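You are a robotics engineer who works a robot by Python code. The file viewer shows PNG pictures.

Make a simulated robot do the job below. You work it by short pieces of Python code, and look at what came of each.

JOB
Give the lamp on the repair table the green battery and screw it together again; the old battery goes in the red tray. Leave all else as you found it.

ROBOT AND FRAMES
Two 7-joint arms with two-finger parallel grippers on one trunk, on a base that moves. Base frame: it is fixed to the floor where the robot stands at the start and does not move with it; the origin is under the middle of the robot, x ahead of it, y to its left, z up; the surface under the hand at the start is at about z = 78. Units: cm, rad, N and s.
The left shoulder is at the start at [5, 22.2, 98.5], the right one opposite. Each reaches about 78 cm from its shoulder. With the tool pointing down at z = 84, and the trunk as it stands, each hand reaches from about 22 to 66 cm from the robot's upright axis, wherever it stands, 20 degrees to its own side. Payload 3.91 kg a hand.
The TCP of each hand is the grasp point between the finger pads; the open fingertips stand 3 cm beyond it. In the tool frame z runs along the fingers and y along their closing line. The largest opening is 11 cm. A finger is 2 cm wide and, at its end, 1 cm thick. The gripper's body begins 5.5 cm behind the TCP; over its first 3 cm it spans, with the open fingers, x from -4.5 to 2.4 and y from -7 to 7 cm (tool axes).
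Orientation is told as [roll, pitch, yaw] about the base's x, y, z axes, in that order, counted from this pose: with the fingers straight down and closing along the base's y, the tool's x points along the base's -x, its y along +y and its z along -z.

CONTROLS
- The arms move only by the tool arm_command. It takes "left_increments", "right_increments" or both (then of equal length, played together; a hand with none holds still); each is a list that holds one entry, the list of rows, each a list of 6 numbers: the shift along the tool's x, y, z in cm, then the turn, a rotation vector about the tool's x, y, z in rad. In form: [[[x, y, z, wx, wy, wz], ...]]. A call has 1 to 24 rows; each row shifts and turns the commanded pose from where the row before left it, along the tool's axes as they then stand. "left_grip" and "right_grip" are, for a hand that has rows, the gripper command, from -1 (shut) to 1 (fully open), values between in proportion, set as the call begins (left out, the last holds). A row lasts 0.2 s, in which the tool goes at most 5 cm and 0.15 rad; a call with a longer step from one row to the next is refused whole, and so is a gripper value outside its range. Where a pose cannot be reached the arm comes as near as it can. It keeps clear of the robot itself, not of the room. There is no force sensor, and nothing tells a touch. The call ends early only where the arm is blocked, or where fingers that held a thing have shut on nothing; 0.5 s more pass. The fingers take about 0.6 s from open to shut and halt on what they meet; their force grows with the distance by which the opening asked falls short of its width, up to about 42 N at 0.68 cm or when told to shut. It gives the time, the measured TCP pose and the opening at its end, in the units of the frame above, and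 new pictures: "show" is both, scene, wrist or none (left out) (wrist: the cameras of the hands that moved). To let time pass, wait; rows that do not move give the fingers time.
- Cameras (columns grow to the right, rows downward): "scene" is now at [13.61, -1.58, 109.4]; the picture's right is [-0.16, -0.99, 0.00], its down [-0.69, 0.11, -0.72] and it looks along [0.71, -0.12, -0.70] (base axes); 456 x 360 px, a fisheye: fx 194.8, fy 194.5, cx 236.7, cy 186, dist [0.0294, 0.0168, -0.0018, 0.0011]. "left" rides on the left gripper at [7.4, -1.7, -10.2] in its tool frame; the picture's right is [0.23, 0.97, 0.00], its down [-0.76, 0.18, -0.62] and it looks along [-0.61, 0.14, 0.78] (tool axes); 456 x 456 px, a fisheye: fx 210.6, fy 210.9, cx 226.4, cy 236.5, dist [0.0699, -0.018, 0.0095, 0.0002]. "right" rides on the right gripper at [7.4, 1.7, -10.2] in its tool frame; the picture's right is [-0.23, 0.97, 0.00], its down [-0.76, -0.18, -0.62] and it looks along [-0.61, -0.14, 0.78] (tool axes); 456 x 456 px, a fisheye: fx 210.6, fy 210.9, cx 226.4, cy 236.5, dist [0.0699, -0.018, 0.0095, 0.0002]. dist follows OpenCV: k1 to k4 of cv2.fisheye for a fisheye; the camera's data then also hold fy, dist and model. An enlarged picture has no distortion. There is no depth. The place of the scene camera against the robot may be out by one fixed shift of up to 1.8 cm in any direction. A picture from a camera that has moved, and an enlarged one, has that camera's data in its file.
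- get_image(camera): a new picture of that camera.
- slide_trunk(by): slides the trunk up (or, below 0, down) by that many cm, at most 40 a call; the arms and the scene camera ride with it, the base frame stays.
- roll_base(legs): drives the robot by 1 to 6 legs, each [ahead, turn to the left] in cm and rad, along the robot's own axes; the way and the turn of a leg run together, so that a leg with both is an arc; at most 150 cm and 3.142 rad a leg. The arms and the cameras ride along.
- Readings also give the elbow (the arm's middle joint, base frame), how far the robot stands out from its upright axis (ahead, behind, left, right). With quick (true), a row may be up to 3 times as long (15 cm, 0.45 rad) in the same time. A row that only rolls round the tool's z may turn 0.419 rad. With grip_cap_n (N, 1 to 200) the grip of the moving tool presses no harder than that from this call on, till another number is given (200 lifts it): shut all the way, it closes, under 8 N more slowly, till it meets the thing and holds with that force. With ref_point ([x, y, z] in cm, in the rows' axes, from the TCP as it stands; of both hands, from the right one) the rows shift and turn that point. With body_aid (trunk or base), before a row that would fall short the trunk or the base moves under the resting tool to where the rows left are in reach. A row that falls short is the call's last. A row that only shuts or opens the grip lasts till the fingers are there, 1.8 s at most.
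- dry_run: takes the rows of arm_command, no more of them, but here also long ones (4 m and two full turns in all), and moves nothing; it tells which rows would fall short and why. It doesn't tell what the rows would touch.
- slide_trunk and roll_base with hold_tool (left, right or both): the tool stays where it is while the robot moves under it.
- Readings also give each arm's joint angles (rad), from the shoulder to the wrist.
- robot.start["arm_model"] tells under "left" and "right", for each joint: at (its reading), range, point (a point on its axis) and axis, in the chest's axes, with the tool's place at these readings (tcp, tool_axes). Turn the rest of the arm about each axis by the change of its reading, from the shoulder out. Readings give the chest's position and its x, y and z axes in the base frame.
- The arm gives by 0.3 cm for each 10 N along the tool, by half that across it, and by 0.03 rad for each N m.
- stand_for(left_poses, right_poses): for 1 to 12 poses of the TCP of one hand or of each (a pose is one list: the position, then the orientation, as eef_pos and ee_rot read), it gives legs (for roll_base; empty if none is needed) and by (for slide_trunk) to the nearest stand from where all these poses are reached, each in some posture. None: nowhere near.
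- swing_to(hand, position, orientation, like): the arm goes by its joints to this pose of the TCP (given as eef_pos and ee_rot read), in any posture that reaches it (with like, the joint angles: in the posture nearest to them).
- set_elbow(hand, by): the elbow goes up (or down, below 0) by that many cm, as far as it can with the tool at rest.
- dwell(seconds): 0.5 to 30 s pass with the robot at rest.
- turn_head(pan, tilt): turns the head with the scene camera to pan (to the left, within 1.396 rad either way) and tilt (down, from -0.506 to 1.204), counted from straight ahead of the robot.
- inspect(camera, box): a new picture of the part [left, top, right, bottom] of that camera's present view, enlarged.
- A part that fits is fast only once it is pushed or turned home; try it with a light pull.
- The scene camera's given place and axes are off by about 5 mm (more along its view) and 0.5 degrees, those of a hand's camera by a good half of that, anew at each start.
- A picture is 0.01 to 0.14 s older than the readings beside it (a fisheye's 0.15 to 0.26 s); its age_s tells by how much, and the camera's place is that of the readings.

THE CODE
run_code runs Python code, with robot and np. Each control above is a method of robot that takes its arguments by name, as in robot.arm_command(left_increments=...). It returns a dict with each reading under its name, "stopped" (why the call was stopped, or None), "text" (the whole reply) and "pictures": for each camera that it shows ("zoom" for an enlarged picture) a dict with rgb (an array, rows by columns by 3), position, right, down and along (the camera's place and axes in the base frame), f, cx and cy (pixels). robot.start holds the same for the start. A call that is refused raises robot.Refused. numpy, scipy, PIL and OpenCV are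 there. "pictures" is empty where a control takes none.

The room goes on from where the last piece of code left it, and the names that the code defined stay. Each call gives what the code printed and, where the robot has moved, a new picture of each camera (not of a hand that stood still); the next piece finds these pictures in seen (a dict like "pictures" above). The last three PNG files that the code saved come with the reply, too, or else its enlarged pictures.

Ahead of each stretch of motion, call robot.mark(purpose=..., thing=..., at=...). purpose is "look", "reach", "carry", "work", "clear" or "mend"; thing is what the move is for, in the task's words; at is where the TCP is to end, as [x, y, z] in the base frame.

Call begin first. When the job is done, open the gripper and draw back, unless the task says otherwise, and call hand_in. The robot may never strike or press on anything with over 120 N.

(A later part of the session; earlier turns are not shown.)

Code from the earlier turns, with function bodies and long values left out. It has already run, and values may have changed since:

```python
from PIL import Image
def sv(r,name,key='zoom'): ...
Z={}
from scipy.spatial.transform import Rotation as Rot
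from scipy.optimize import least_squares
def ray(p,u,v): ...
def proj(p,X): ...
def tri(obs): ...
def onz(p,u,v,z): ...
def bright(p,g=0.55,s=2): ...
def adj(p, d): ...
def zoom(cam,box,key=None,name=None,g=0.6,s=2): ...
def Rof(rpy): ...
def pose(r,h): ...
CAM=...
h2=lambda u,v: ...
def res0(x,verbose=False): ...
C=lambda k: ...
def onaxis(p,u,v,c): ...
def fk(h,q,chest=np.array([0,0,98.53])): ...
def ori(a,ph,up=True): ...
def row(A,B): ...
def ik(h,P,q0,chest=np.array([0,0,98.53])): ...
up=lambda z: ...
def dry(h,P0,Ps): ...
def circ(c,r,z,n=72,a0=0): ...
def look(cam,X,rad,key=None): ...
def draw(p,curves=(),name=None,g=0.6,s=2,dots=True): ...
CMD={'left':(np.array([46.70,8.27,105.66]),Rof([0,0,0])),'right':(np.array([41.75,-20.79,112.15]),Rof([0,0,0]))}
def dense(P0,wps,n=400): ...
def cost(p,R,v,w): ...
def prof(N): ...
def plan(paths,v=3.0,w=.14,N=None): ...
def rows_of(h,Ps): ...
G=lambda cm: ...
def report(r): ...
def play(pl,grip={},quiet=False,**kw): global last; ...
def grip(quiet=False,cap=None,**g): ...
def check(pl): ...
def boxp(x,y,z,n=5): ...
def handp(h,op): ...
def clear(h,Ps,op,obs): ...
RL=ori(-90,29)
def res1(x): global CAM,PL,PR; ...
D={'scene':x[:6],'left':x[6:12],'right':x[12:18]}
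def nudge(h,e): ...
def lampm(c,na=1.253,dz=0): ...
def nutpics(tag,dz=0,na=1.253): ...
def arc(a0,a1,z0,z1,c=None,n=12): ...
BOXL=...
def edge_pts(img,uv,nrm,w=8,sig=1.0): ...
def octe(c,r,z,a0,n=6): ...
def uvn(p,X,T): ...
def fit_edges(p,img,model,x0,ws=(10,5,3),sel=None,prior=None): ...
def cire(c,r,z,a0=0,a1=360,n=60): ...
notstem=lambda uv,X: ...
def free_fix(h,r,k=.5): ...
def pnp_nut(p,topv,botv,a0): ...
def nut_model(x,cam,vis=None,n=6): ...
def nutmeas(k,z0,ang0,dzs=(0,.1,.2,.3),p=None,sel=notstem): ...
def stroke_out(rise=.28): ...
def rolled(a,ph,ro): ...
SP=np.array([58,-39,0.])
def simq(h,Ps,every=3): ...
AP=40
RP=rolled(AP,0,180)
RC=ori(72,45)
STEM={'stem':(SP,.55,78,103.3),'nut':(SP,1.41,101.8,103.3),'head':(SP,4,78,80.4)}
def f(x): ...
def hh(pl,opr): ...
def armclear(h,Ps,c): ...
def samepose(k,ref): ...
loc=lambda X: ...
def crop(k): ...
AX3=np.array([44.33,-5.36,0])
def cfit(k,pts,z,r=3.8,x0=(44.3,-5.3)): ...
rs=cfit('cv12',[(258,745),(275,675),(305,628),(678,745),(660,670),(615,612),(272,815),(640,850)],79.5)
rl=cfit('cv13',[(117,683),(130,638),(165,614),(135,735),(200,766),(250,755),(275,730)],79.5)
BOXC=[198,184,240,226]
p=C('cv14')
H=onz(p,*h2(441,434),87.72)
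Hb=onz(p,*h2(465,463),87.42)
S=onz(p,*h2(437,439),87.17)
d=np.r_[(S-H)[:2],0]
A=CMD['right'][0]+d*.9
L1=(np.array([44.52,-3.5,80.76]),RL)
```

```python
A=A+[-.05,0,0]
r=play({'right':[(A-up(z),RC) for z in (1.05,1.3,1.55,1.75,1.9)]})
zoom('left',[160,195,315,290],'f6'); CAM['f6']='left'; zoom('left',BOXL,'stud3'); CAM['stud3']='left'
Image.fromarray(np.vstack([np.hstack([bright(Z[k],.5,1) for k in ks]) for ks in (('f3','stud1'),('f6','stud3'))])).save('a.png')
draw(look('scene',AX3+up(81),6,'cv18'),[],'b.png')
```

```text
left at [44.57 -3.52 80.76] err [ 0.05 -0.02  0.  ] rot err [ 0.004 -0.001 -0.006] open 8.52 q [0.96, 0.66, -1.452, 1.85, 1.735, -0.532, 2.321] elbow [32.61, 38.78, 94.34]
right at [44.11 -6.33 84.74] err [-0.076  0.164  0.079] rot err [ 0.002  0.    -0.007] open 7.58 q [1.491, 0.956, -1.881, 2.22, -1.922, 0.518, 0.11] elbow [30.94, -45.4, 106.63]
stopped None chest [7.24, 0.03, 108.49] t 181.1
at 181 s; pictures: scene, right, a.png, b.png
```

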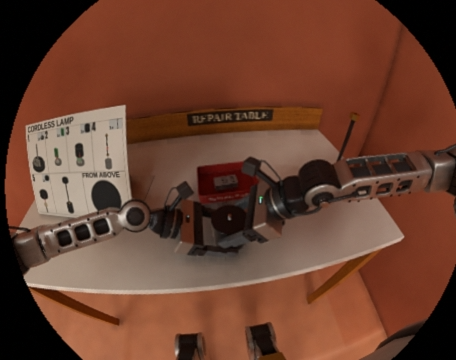

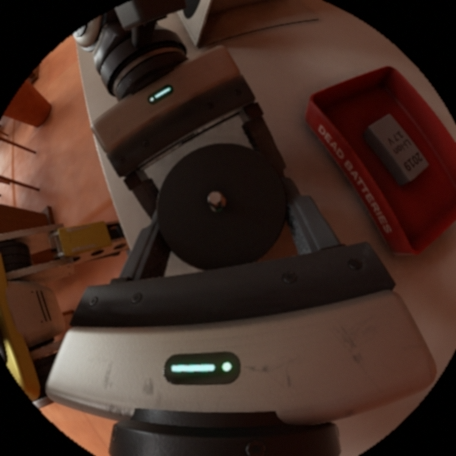

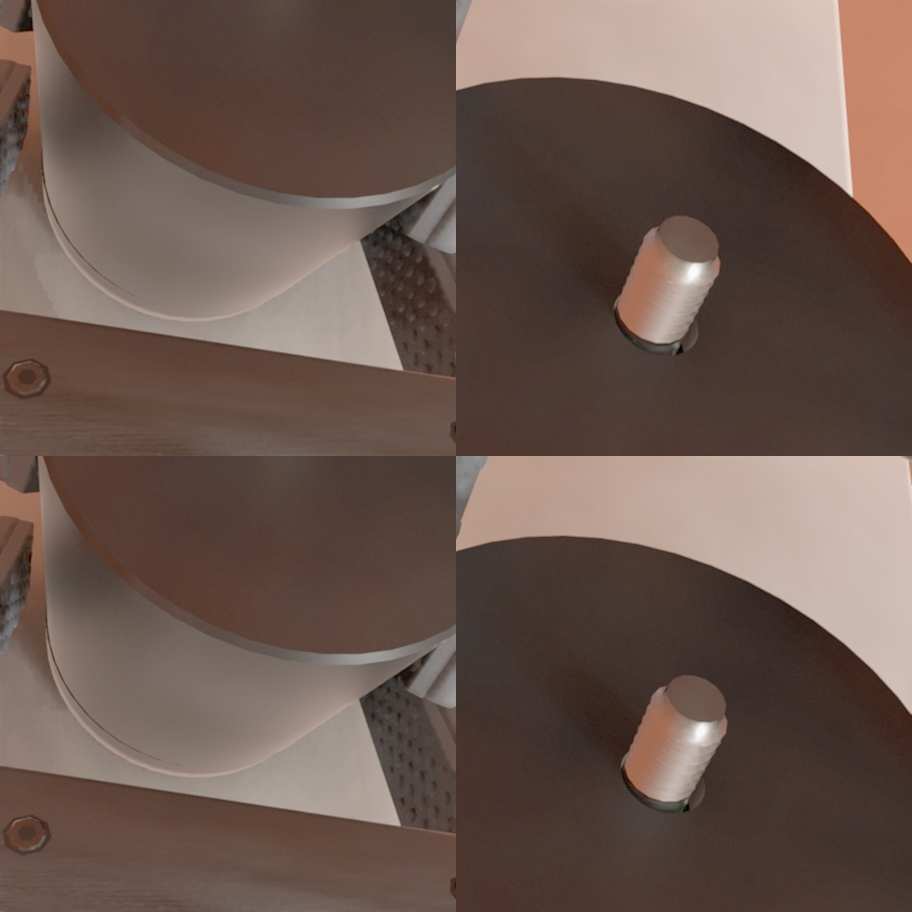

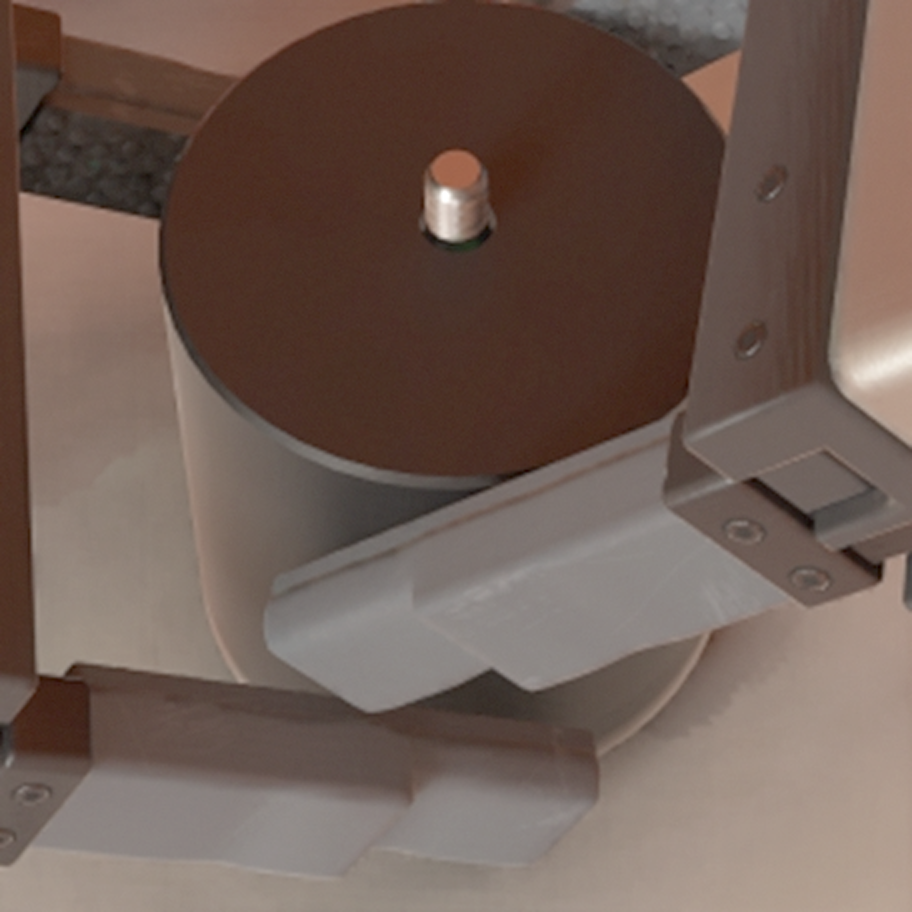

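```python
robot.mark(purpose='clear',thing='lamp cover',at=list(map(float,CMD['right'][0]-5*RC[:,2])))
r=grip(right=9.6,cap=200,quiet=True); free_fix('right',r)
wp=[(CMD['right'][0]-5.5*RC[:,2],RC),(np.array([43.5,-18,93.]),rolled(68,38,20)),(np.array([47,-35,94.]),rolled(55,15,100)),(SP+up(91.0)-7*RP[:,2],RP)]
pl=plan({'right':wp},v=3.6,w=.149); t=dry('right',CMD['right'],wp+[(SP+up(90.6),RP)])['text']
print(len(pl['right']),t,clear('right',pl['right'],9.6,{**STEM,'cover':(AX3,3.8,78,86.1)}))
pl['left']=[CMD['left']]*len(pl['right'])
if 'short' not in t:
    robot.mark(purpose='reach',thing='lamp stem with head',at=list(map(float,SP+up(90.6))))
    r=play(pl,{'left':0},grip_cap_n=200)
    m=lambda c,z0=77.9:[circ(c,4,z0),circ(c,4,z0+2.24),circ(c,1.41,z0+3.64,8,np.radians(AP-(1254.7-162))),circ(c,1.41,z0+25.05,8,np.radians(AP-(1254.7-162)))]
    draw(look('right',SP+up(81.5),3.5,'sp3'),m(SP),'a.png')
    draw(look('scene',SP+up(91),13,'sp4'),m(SP),'b.png')
    zoom('left',[160,195,315,290],'f7'); CAM['f7']='left'; zoom('left',BOXL,'stud4'); CAM['stud4']='left'
    Image.fromarray(np.vstack([np.hstack([bright(Z[k],.5,1) for k in ks]) for ks in (('f0','stud0'),('f7','stud4'))])).save('c.png')
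```

```text
27 every row is in reach {'stem': (2.48, 20), 'nut': (4.46, 19), 'head': (9.86, 26), 'cover': (0.96, 0), 'table': 3.19}
left at [44.48 -3.53 80.78] err [-0.04 -0.03  0.02] rot err [0.005 0.    0.002] open 7.62 q [0.963, 0.661, -1.461, 1.859, 1.714, -0.522, 2.347] elbow [32.41, 38.9, 94.52]
right at [ 52.29 -43.52  90.99] err [-0.348 -0.02  -0.01 ] rot err [ 0.004  0.003 -0.003] open 9.59 q [1.403, 1.562, -2.009, 1.504, 0.579, 0.934, 0.792] elbow [13.97, -51.78, 107.19]
stopped None chest [7.13, 0.04, 108.34] t 188.6
at 189 s; pictures: scene, right, left, a.png, b.png, c.png
```

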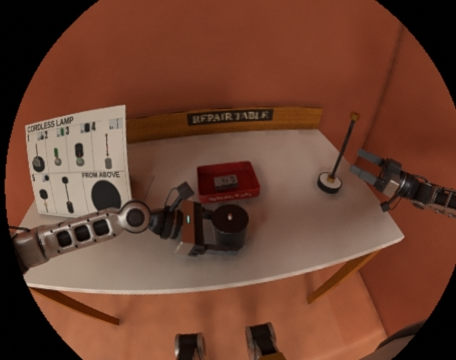

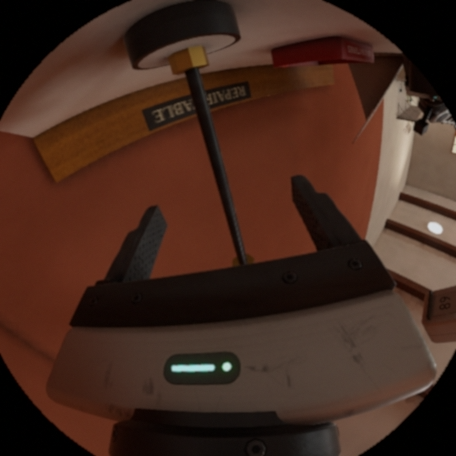

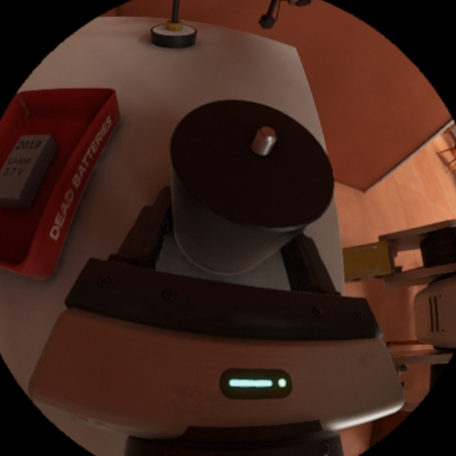

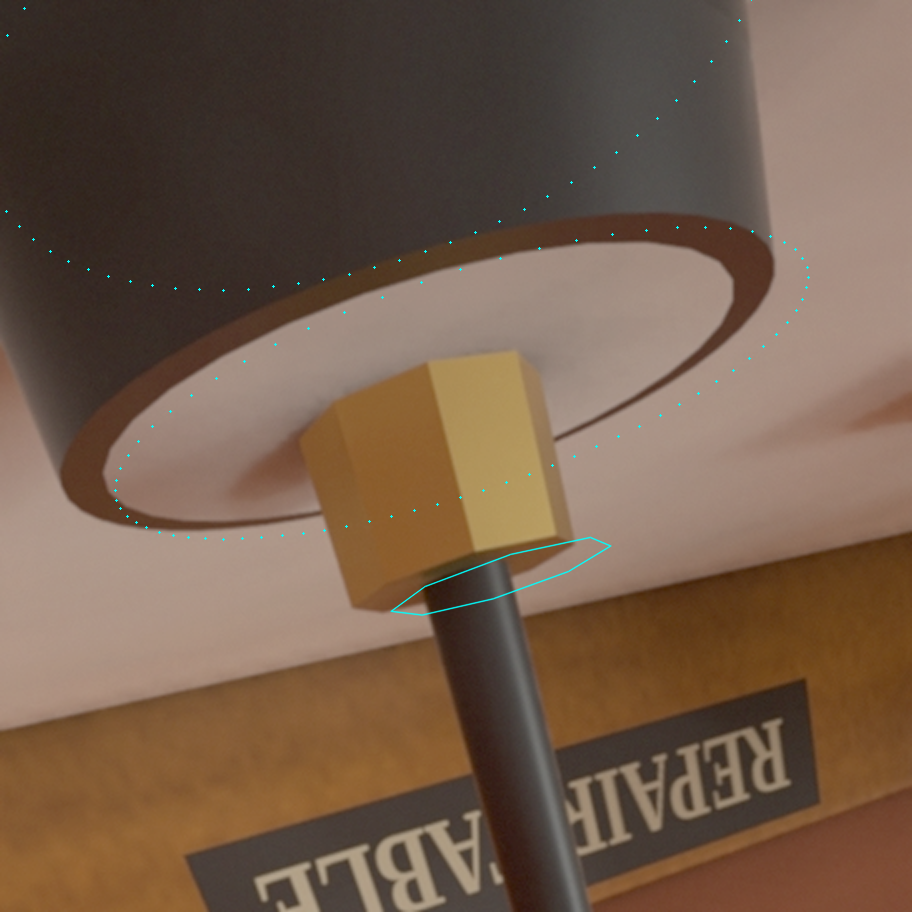

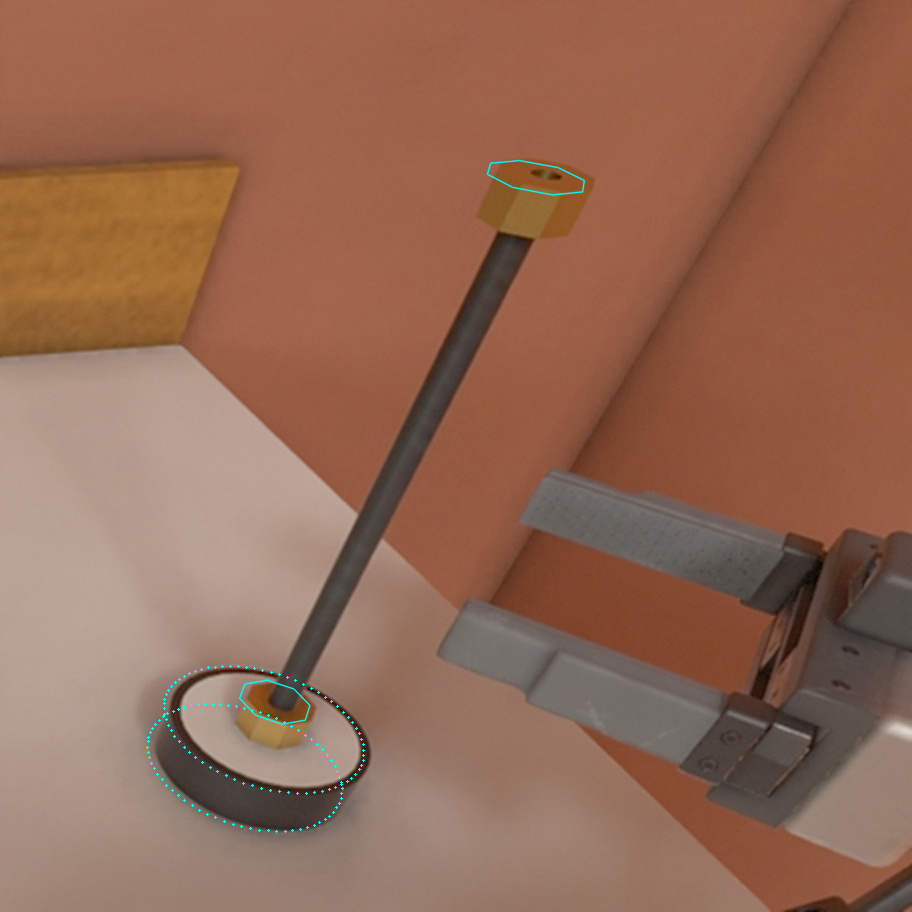

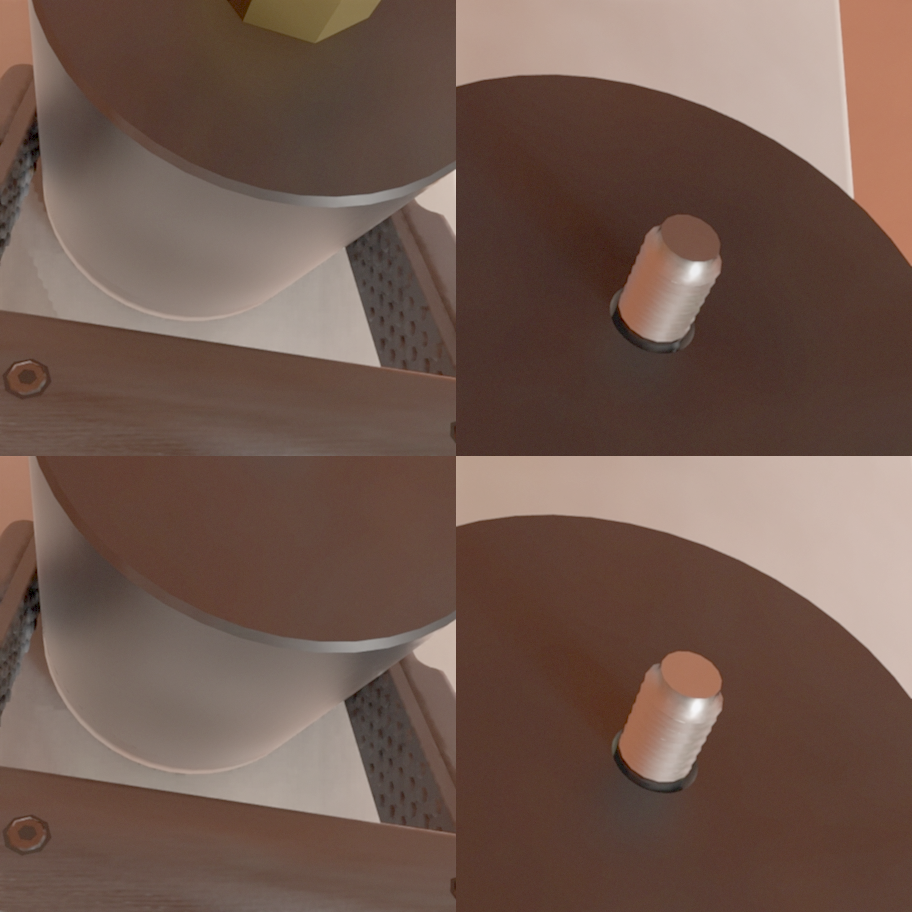

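```python
rim=[(60,478),(95,412),(200,335),(340,272),(500,228),(650,212),(745,228),(775,265),(745,325),(650,395),(560,438),(300,516),(180,529),(95,515)]
def f(x): return [np.hypot(*(onz(C('sp3'),*h2(*uv),x[2])[:2]-x[:2]))-4 for uv in rim]
s=least_squares(f,[58,-39,80]); print(s.x,np.abs(s.fun).mean())
rim=[(337,250),(370,165),(470,80),(590,37),(690,27),(790,60),(832,140),(805,220),(730,287),(530,354),(440,347),(370,313)]
def f(x): return [np.hypot(*(onz(C('sp2'),*h2(*uv),x[2])[:2]-x[:2]))-4 for uv in rim]
s2=least_squares(f,[58,-39,80]); print(s2.x,np.abs(s2.fun).mean())
print(onz(C('sp4'),*h2(546,175),103.0),onz(C('sp4'),*h2(282,704),81.5))
p=look('scene',AX3+up(83),6.5,'cv19')
x,e=fit_edges(p,Z['cv19']['rgb'],lambda x:cire(x,3.8,86.02,-100,100),AX3[:2]); print('top',x,e)
y,e=fit_edges(p,Z['cv19']['rgb'],lambda x:tuple(np.vstack(t) for t in zip(cire(x,3.8,78.2,95,125,15),cire(x,3.8,78.2,215,255,20))),AX3[:2]); print('bot',y,e)
draw(p,[circ(x,3.8,86.02),circ(x,3.8,78.15),[np.r_[x,87.17]]],'a.png')
```

```text
[ 58.089 -39.408  79.985] 0.05903510283563938
[ 57.85  -39.458  79.94 ] 0.06668396235592015
[ 57.964 -39.317 103.   ] [ 57.827 -39.271  81.5  ]
top [44.57  -5.477] 0.2805569116598528
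bot [44.553 -5.438] 0.2938308171050731
at 189 s; pictures: a.png
```

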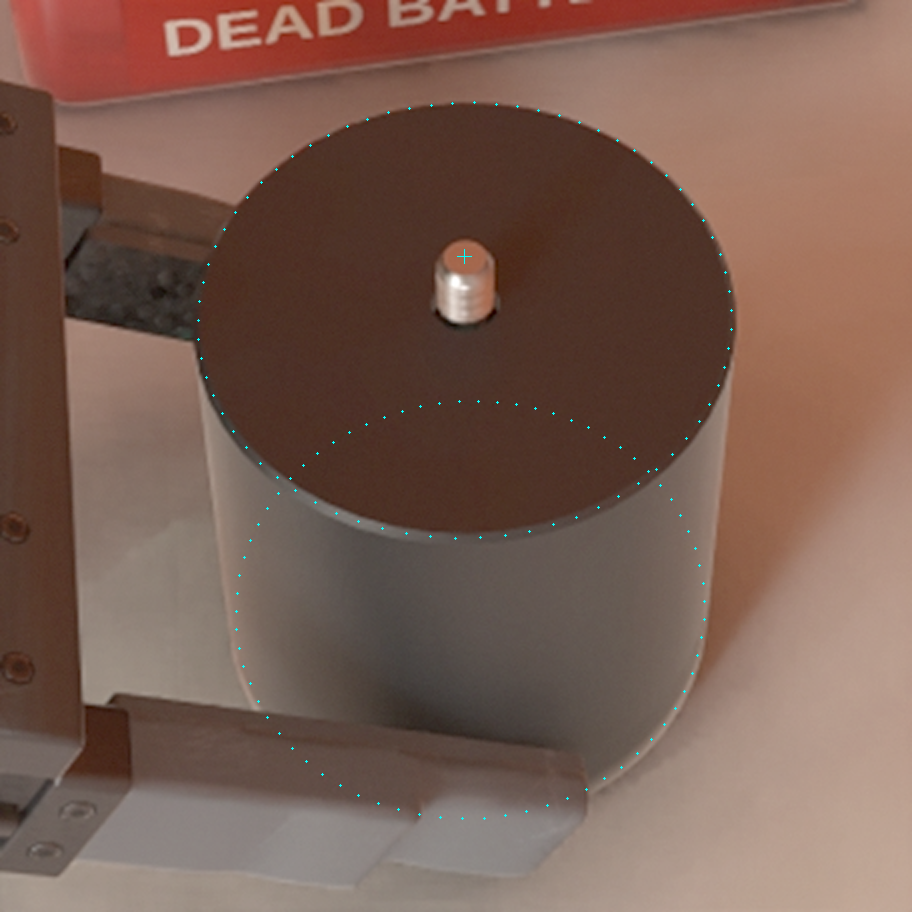

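```python
SG=CMD['right'][0]+np.array([5.80,4.11,-.55])+.08*RP[:,1]
r=play(plan({'right':[(SG,RP)]},v=1.6),{'right':4.0})
P=pose(r,'right'); ln=lambda P,a,b,y=0:np.array([P[0]+t*P[1][:,0]+y*P[1][:,1] for t in (a,b)])
p=look('right',P[0],3,'sp5'); draw(p,[[P[0]],ln(P,-3,3)],'a.png')
p=adj(zoom('right',[60,0,290,130],'sp6'),D['right']); CAM['sp6']='right'
Image.fromarray(np.hstack([bright(Z['sp1'],.6,1),draw(p,[ln(P,0,9)],s=1)])).save('b.png')
```

```text
left at [44.47 -3.54 80.78] err [-0.05 -0.04  0.02] rot err [0.005 0.    0.002] open 7.62 q [0.965, 0.661, -1.461, 1.859, 1.714, -0.522, 2.349] elbow [32.41, 38.9, 94.52]
right at [ 58.27 -39.47  90.37] err [-0.116 -0.142 -0.08 ] rot err [ 0.006  0.004 -0.004] open 3.95 q [1.48, 1.368, -2.091, 1.449, 0.731, 0.845, 0.707] elbow [19.86, -51.26, 106.48]
stopped None chest [7.12, 0.03, 108.29] t 190.2
at 190 s; pictures: scene, right, a.png, b.png
```

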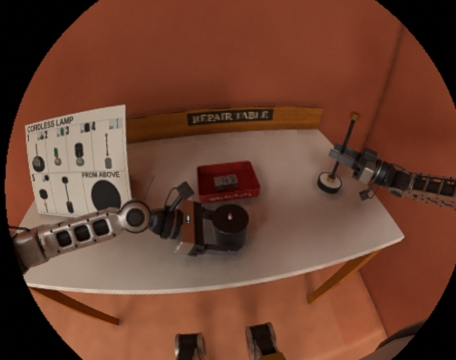

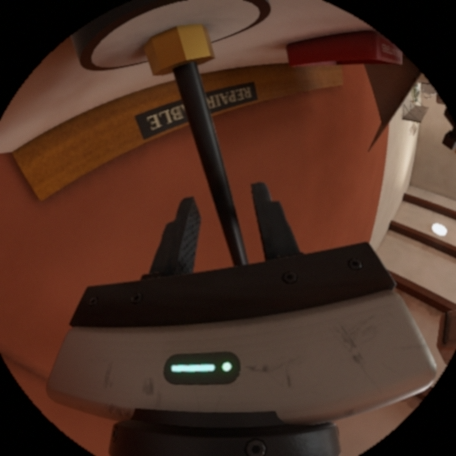

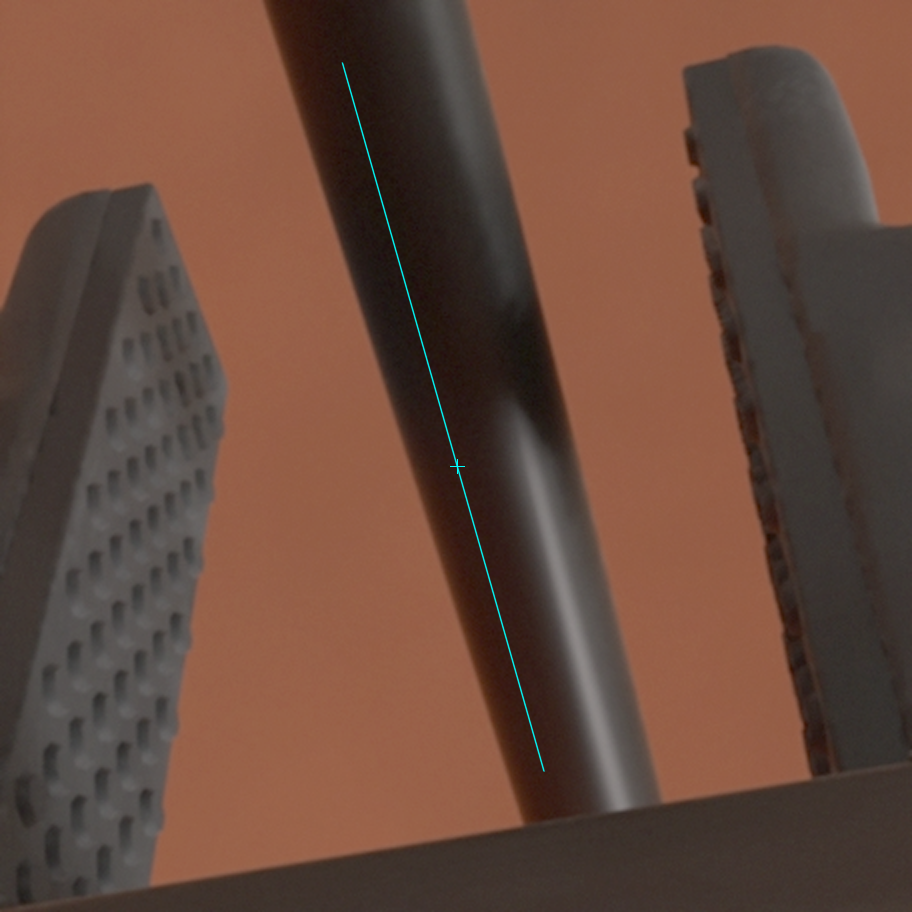

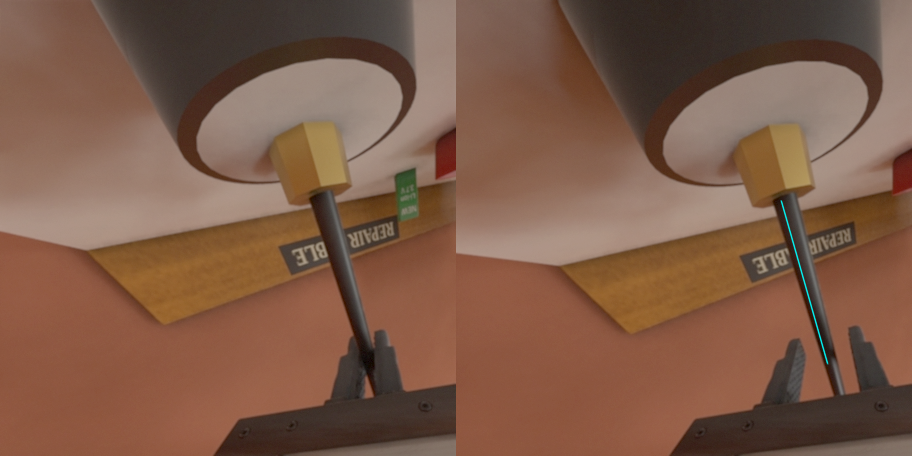

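```python
SG2=SG+.22*RP[:,1]
r=play({'right':[(SG2,RP)]},{'right':2.2},quiet=True)
r=grip(right=0)
p=adj(zoom('right',[60,0,290,130],'sp7'),D['right']); CAM['sp7']='right'
Image.fromarray(np.hstack([bright(Z['sp1'],.6,1),bright(Z['sp7'],.6,1)])).save('b.png')
AX4=np.array([44.45,-5.48,0])
for a0 in (150,154,157,160):
    wp=[(SG2+up(5),RP),(np.array([53,-30,101.]),rolled(82,0,90)),(np.array([47.5,-15,103.]),ori(122,0)),(AX4+up(101.8),ori(a0,0)),(AX4+up(100.3),ori(a0,0))]
    print(a0,dry('right',CMD['right'],wp+[(AX4+up(98.9),ori(a,0)) for a in (a0,130,100,70,55,48,42,36,25)])['text'])
```

```text
left at [44.48 -3.54 80.77] err [-0.04 -0.04  0.01] rot err [0.005 0.    0.002] open 7.62 q [0.965, 0.661, -1.461, 1.859, 1.714, -0.522, 2.349] elbow [32.41, 38.9, 94.52]
right at [ 58.04 -39.03  90.33] err [-0.205  0.13  -0.12 ] rot err [-0.003  0.006 -0.005] open 0.95 q [1.485, 1.381, -2.089, 1.47, 0.721, 0.827, 0.703] elbow [19.51, -51.09, 106.69]
stopped None chest [7.23, -0.05, 108.38] t 191.4
150 right hand would fall short: row 12, 13, 14 (row 12: joint 4 at its end (1 is at the shoulder); short by 0.3 cm and 0.105 rad; the last pose is in reach with the trunk moved by 5.0 cm; with body_aid the robot looks for a place from which the rows are in reach)
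154 right hand would fall short: row 12, 13, 14 (row 12: joint 4 at its end (1 is at the shoulder); short by 0.3 cm and 0.105 rad; the last pose is in reach with the trunk moved by 5.0 cm; with body_aid the robot looks for a place from which the rows are in reach)
157 right hand would fall short: row 12, 13, 14 (row 12: joint 4 at its end (1 is at the shoulder); short by 0.2 cm and 0.105 rad; the last pose is in reach with the trunk moved by 5.0 cm; with body_aid the robot looks for a place from which the rows are in reach)
160 right hand would fall short: row 12, 13, 14 (row 12: joint 4 at its end (1 is at the shoulder); short by 0.2 cm and 0.105 rad; the last pose is in reach with the trunk moved by 5.0 cm; with body_aid the robot looks for a place from which the rows are in reach)
at 191 s; pictures: scene, right, b.png
```

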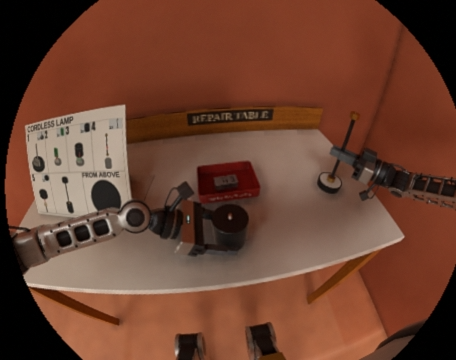

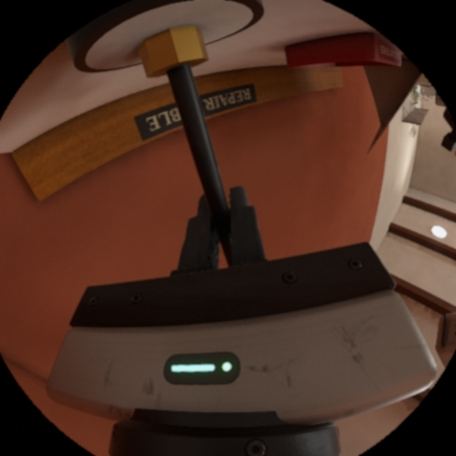

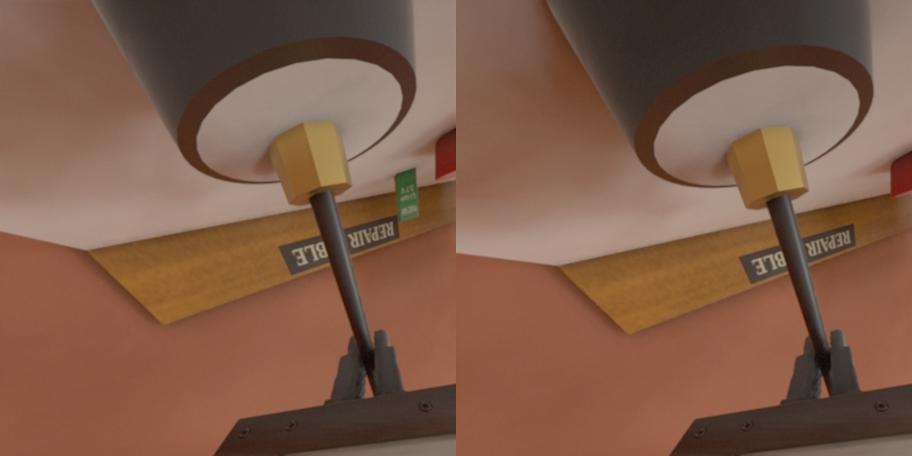

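```python
free_fix('right',r,.4)
A0=160
wp=[(SG2+up(5),RP),(np.array([53,-30,101.]),rolled(82,0,90)),(np.array([47.5,-15,103.]),ori(122,0)),(AX4+[.1,-.5,102.0],ori(A0-2,0)),(AX4+up(100.5),ori(A0,0))]
robot.mark(purpose='carry',thing='lamp stem with head',at=list(map(float,AX4+up(99.0))))
r=play(plan({'right':wp},v=2.5,w=.14))
BOXN=[215,55,335,185]
p=adj(zoom('left',BOXN,'n0'),D['left']); CAM['n0']='left'; draw(p,[],'a.png',.45)
p=look('scene',AX4+up(87.5),2,'n1'); draw(p,[],'b.png',.45)
P=pose(r,'right')
p=look('scene',AX4+up(112),5,'n2'); draw(p,[circ(AX4,4,P[0][2]+12.5),circ(AX4,4,P[0][2]+10.26)],'c.png')
```

```text
left at [44.49 -3.54 80.78] err [-0.03 -0.04  0.02] rot err [0.005 0.    0.002] open 7.62 q [0.963, 0.661, -1.461, 1.859, 1.714, -0.522, 2.347] elbow [32.41, 38.98, 94.42]
right at [ 44.39  -5.54 100.56] err [-0.06 -0.06  0.06] rot err [0.004 0.004 0.   ] open 0.95 q [1.45, 0.358, -1.639, 1.131, -0.12, 2.005, -1.735] elbow [40.63, -30.83, 104.67]
stopped None chest [7.25, -0.02, 108.38] t 198.8
at 199 s; pictures: scene, right, a.png, b.png, c.png
```

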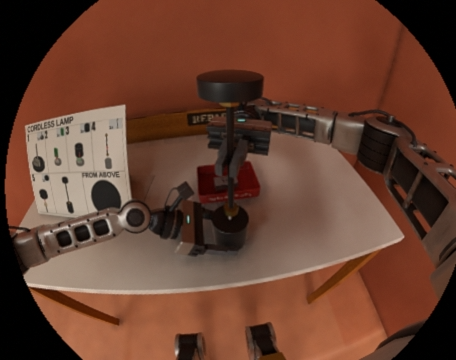

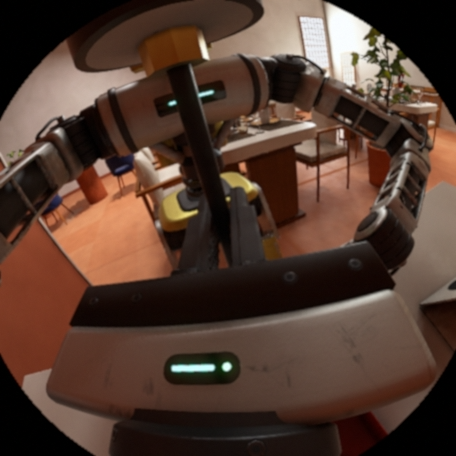

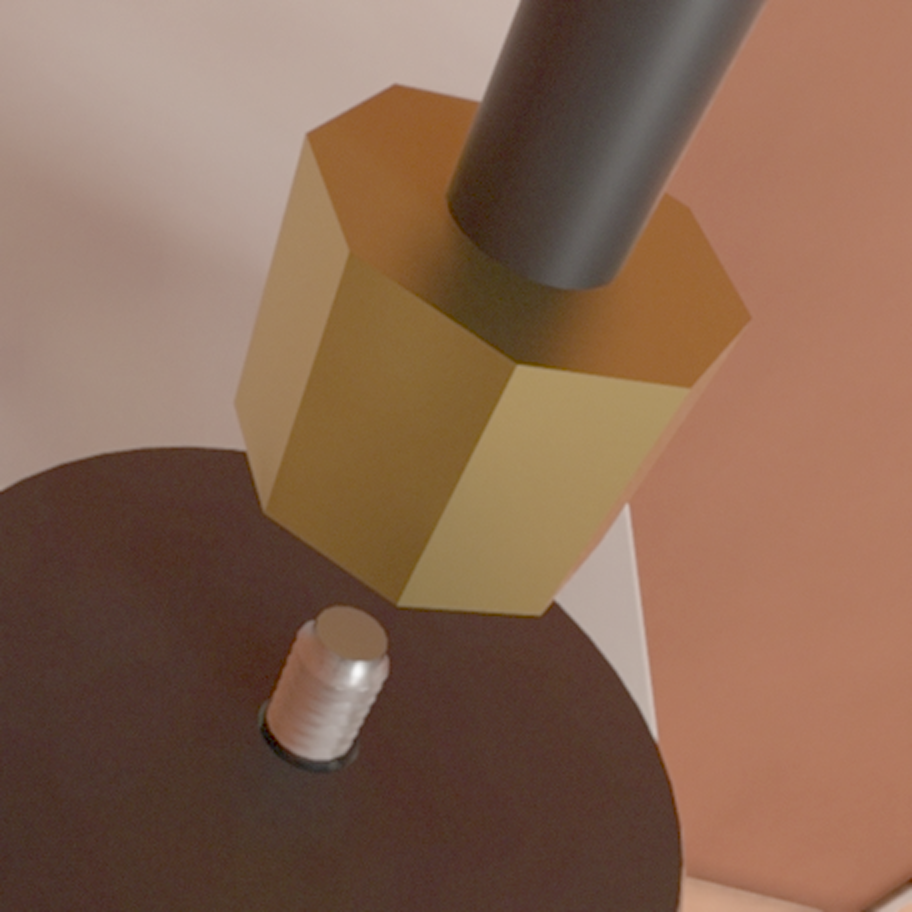

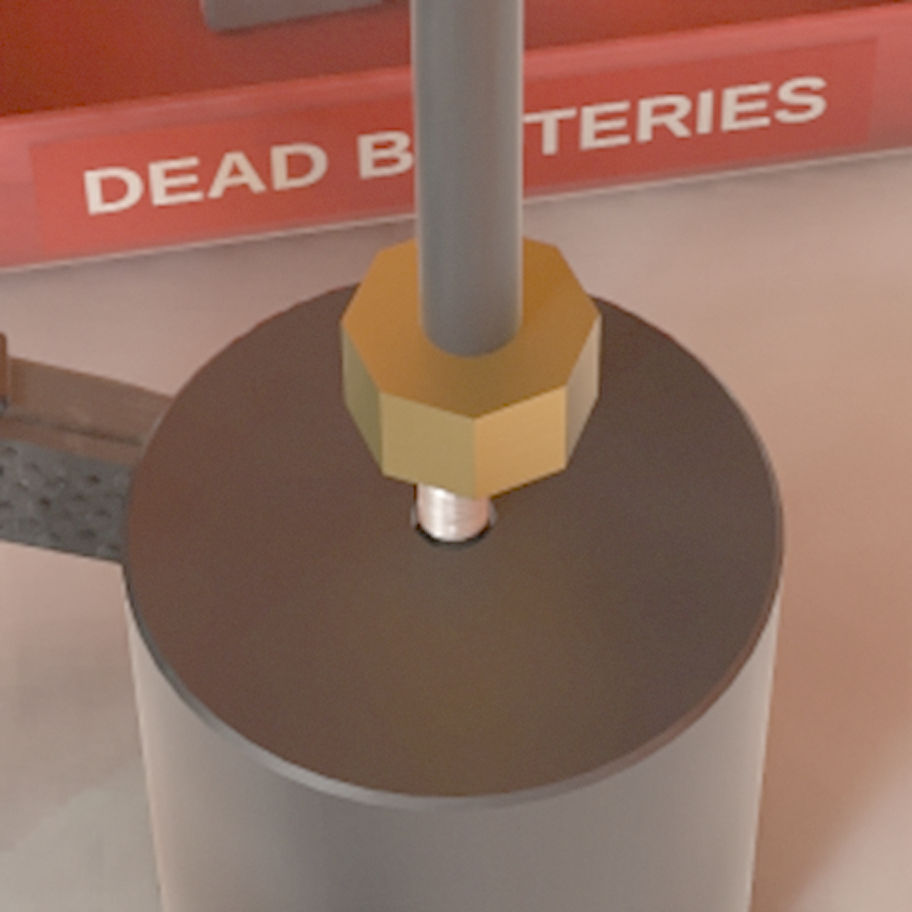

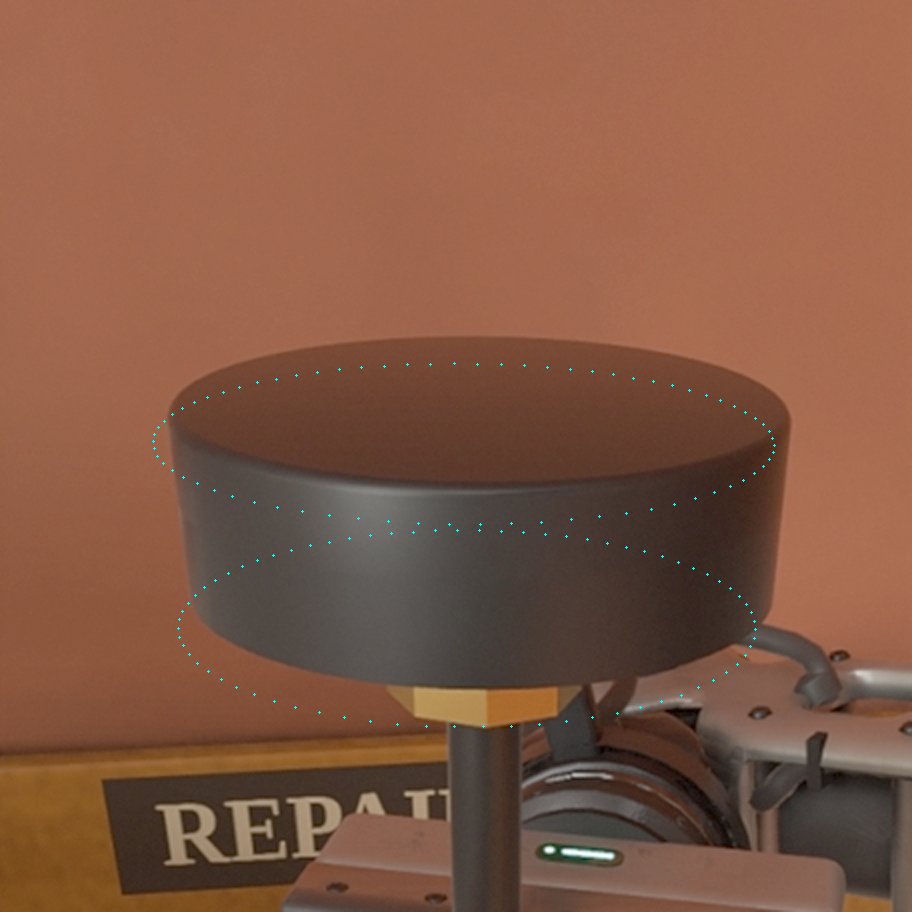

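```python
def pnp_nut(p,topv,botv,x):
    def mod(x):
        R=Rot.from_rotvec([x[3],x[4],0]).as_matrix()
        return x[:3]+circ([0,0],1.41,1.39,8,x[5])[:8]@R.T,x[:3]+circ([0,0],1.41,0,8,x[5])[:8]@R.T
    x=np.array(x,float)
    T,B=mod(x); it=[np.argmin(np.linalg.norm(proj(p,T)-h2(*uv),axis=1)) for uv in topv]; ib=[np.argmin(np.linalg.norm(proj(p,B)-h2(*uv),axis=1)) for uv in botv]
    def f(x):
        T,B=mod(x); return np.r_[(proj(p,T[it])-[h2(*uv) for uv in topv]).ravel(),(proj(p,B[ib])-[h2(*uv) for uv in botv]).ravel()]
    s=least_squares(f,x); return s.x[:3],np.degrees(s.x[3:]),s.cost
N_=pnp_nut(C('n0'),[(306,134),(349,249),(518,363),(692,388),(752,317),(690,207),(395,84)],[(234,403),(263,511),(398,605),(542,616)],[44.4,-5.6,88.4,0,0,np.radians(38)]); print(N_)
Sx_,e=tri([(C('n0'),*h2(351,633)),(C('cv19'),*h2(464,256))]); print('stud',Sx_,e,onz(C('n0'),*h2(351,633),87.15),'hole',onz(C('n0'),*h2(307,732),86.1),onz(C('n1'),*h2(454,520),86.1))
Pq=np.array([onz(C('n1'),*h2(*uv),N_[0][2]+1.39) for uv in [(341,322),(380,392),(474,418),(565,387),(601,316),(558,247),(380,251)]])
print('scene nut',least_squares(lambda x:np.hypot(Pq[:,0]-x[0],Pq[:,1]-x[1])-x[2],[44,-5,1.4]).x)
hb=[(197,598),(240,645),(330,674),(480,689),(620,676),(720,650),(770,608)]; ht=[(169,413),(220,368),(330,343),(480,336),(640,348),(750,380),(791,420)]
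def f(x): return [np.hypot(*(onz(C('n2'),*h2(*uv),z)[:2]-x[:2]))-rr for z,rr,l in ((x[2],4,hb),(x[2]+2.2,3.98,ht)) for uv in l]
print('head',least_squares(f,[44.4,-5.6,111.2]).x)
hb=[(140,560),(190,617),(300,657),(460,674),(620,662),(720,630),(775,565)]; ht=[(121,355),(170,302),(300,262),(450,251),(620,271),(760,322),(803,372)]
def f(x): return [np.hypot(*(onz(C('hd'),*h2(*uv),z)[:2]-x[:2]))-rr for z,rr,l in ((x[2],4,hb),(x[2]+2.2,3.98,ht)) for uv in l]
print('head before (nut 86.85, at 41.75,-6.55)',least_squares(f,[42,-6.6,109.6]).x)
print('ref stud in PM',onz(samepose('stud0','m0'),*h2(469,475),87.2),onz(samepose('stud0','m0'),*h2(392,637),86.135))
```

```text
(array([44.306, -5.755, 88.492]), array([ 0.205, -0.015, 38.187]), np.float64(5.434768833777983))
stud [44.376 -5.447 87.409] [0.004646891466363663, 0.004646891466375432] [44.276 -5.791 87.15 ] hole [44.27  -5.756 86.1  ] [44.476 -5.485 86.1  ]
scene nut [44.345 -5.692  1.395]
head [ 44.736  -5.728 111.153]
head before (nut 86.85, at 41.75,-6.55) [ 42.121  -6.686 109.624]
ref stud in PM [41.656 -6.512 87.2  ] [41.652 -6.54  86.135]
at 199 s; pictures: none, as the robot has not moved
```

```python
AX5=AX4+[.03,.2,0]; A0=159
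r=play({'right':[(AX4+[.02,.12,100.2],ori(159.5,0)),(AX5+up(99.85),ori(A0,0)),(AX5+up(99.65),ori(A0,0))]})
PN=samepose('m0','n0'); STUD=onz(C('n0'),*h2(351,633),87.32); print('stud',STUD)
def nutfit(z0,ang0,xy=None,box=None,name='a.png',dzs=(0,-.1,.1,-.2,.2),das=(0,)):
    box=box or BOXN; zoom('left',box,'nn'); CAM['nn']='left'; p=samepose('nn','n0'); best=None; xy=STUD[:2] if xy is None else xy
    for d in dzs:
      for da in das:
        x0_=np.array([xy[0],xy[1],z0+d,0.003,0,np.radians(ang0+da)]); vis=nut_model(x0_,p['position'])
        def sel(uv,X):
            v=X-p['position']; v2=v[:,:2]/np.linalg.norm(v[:,:2],axis=1)[:,None]; w=x0_[:2]-p['position'][:2]
            return ~((np.abs(v2[:,0]*w[1]-v2[:,1]*w[0])<.68)&(np.linalg.norm(v[:,:2],axis=1)>np.linalg.norm(w)))
        x,e=fit_edges(p,p['rgb'],lambda x:nut_model(x,None,vis),x0_,ws=(10,6,3,2),sel=sel,prior=lambda x:np.r_[x[3:5]/.03,(x[:2]-x0_[:2])/.3])
        if best is None or e<best[1]: best=(x,e,vis)
    x,e,vis=best
    if name: draw(p,[nut_model(x,None,vis)[0]],name,.45)
    return np.r_[x[:3],np.degrees(x[3:])],round(e,2)
x,e=nutfit(87.64,37.2); print(x,e)
p=look('scene',AX4+up(87.5),2,'n3')
y,e2=fit_edges(p,p['rgb'],lambda y:octe(y,1.41,x[2]+1.39-.17,np.radians(x[5])),[44.45,-5.5],sel=lambda uv,X:(np.abs(uv[:,0]-228)>38)|(X[:,0]<44.4))
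c,e3=fit_edges(p,p['rgb'],lambda c:tuple(np.vstack(t) for t in zip(cire(c,3.8,86.02,-110,-45,25),cire(c,3.8,86.02,25,90,25))),[44.45,-5.5]); print('scene nut',y,e2,'cover',c,e3)
draw(p,[circ(y,1.41,x[2]+1.22,8,np.radians(x[5])),circ(c,3.8,86.02)],'b.png',.45)
```

```text
left at [44.5  -3.51 80.72] err [-0.02 -0.01 -0.04] rot err [0.007 0.001 0.004] open 7.62 q [0.963, 0.661, -1.461, 1.857, 1.716, -0.522, 2.346] elbow [32.41, 38.98, 94.42]
right at [44.54 -5.28 99.84] err [0.06 0.   0.19] rot err [0.002 0.008 0.001] open 0.95 q [1.433, 0.349, -1.641, 1.114, -0.133, 1.997, -1.744] elbow [40.52, -30.68, 104.32]
stopped None chest [7.25, -0.03, 108.38] t 199.8
stud [44.34  -5.561 87.32 ]
[44.387 -5.447 87.956  0.367 -0.461 37.285] 0.53
scene nut [44.159 -5.281] 0.6529409408346674 cover [44.545 -5.448] 0.7130972784163558
at 200 s; pictures: scene, right, a.png, b.png
```

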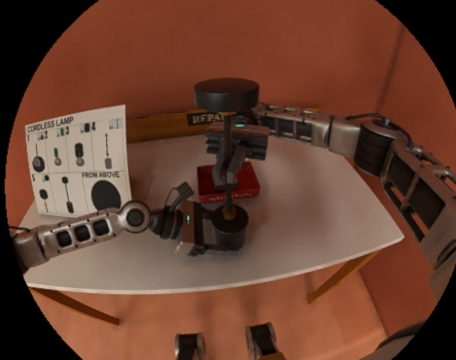

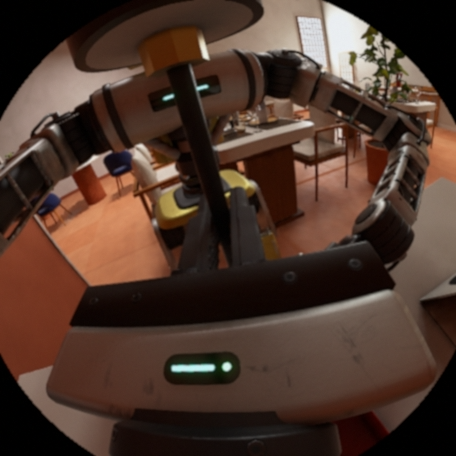

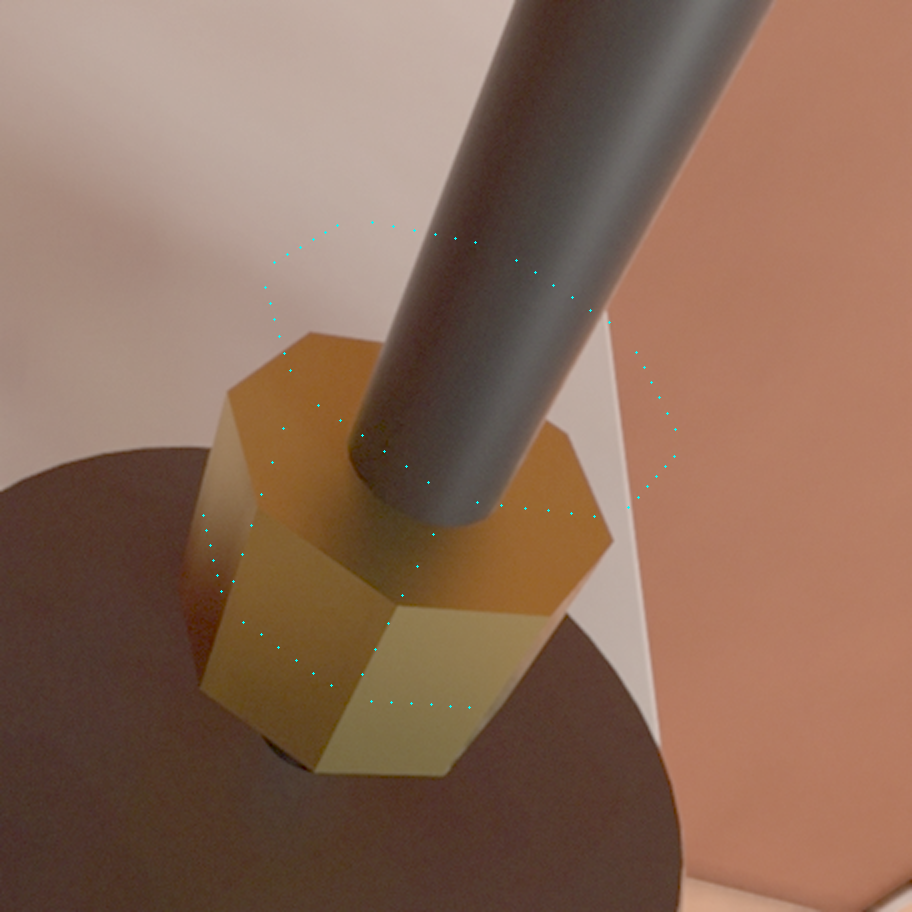

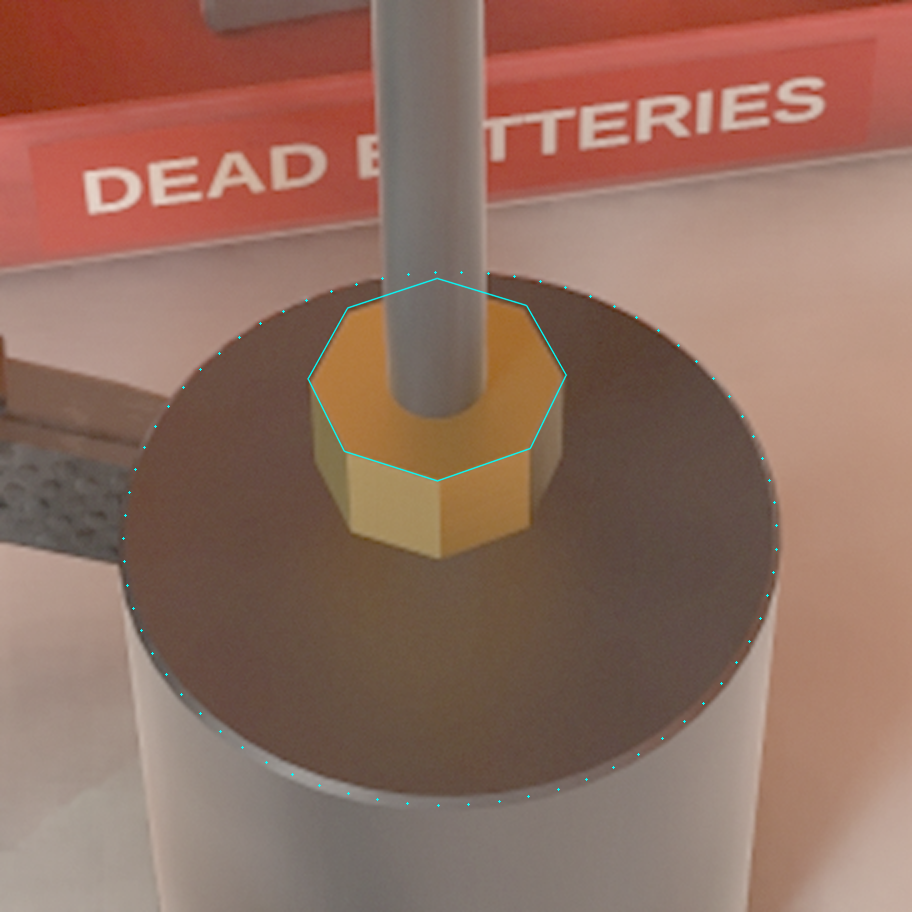

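```python
N_=pnp_nut(samepose('nn','n0'),[(227,391),(257,502),(399,604),(548,616),(613,539),(567,432),(310,332)],[(181,587),(201,688),(314,772),(445,776)],[44.4,-5.4,87.5,0,0,np.radians(38)]); print(N_)
for dz in (0,-.17):
    y,e2=fit_edges(p,p['rgb'],lambda y:octe(y,1.41,N_[0][2]+1.39+dz,np.radians(37.3)),[44.4,-5.3],sel=lambda uv,X:(np.abs(uv[:,0]-218)>34)|(X[:,0]<44.3)); print(dz,y,e2)
# cover rim in the left camera: own size gives its place in that camera's frame
zoom('left',[160,90,340,240],'rimL'); CAM['rimL']='left'; q=samepose('rimL','n0')
for nm,kk,ref,x0_ in (('now','rimL','n0',[44.33,-5.57,86.15]),):
    c,e=fit_edges(q,q['rgb'],lambda c:tuple(np.vstack(t) for t in zip(cire(c,3.8,c[2],-15,190,90))),x0_,ws=(3,2)); print(c,e)
draw(q,[circ(c,3.8,c[2])],'a.png',.45)
```

```text
(array([44.39 , -5.437, 87.31 ]), array([ 0.311,  0.239, 37.594]), np.float64(11.399905678892885))
0 [44.515 -5.319] 0.24920170654661034
-0.17 [44.648 -5.334] 0.21492575379006418
[44.341 -5.474 86.253] 0.22674476387047784
at 200 s; pictures: a.png
```

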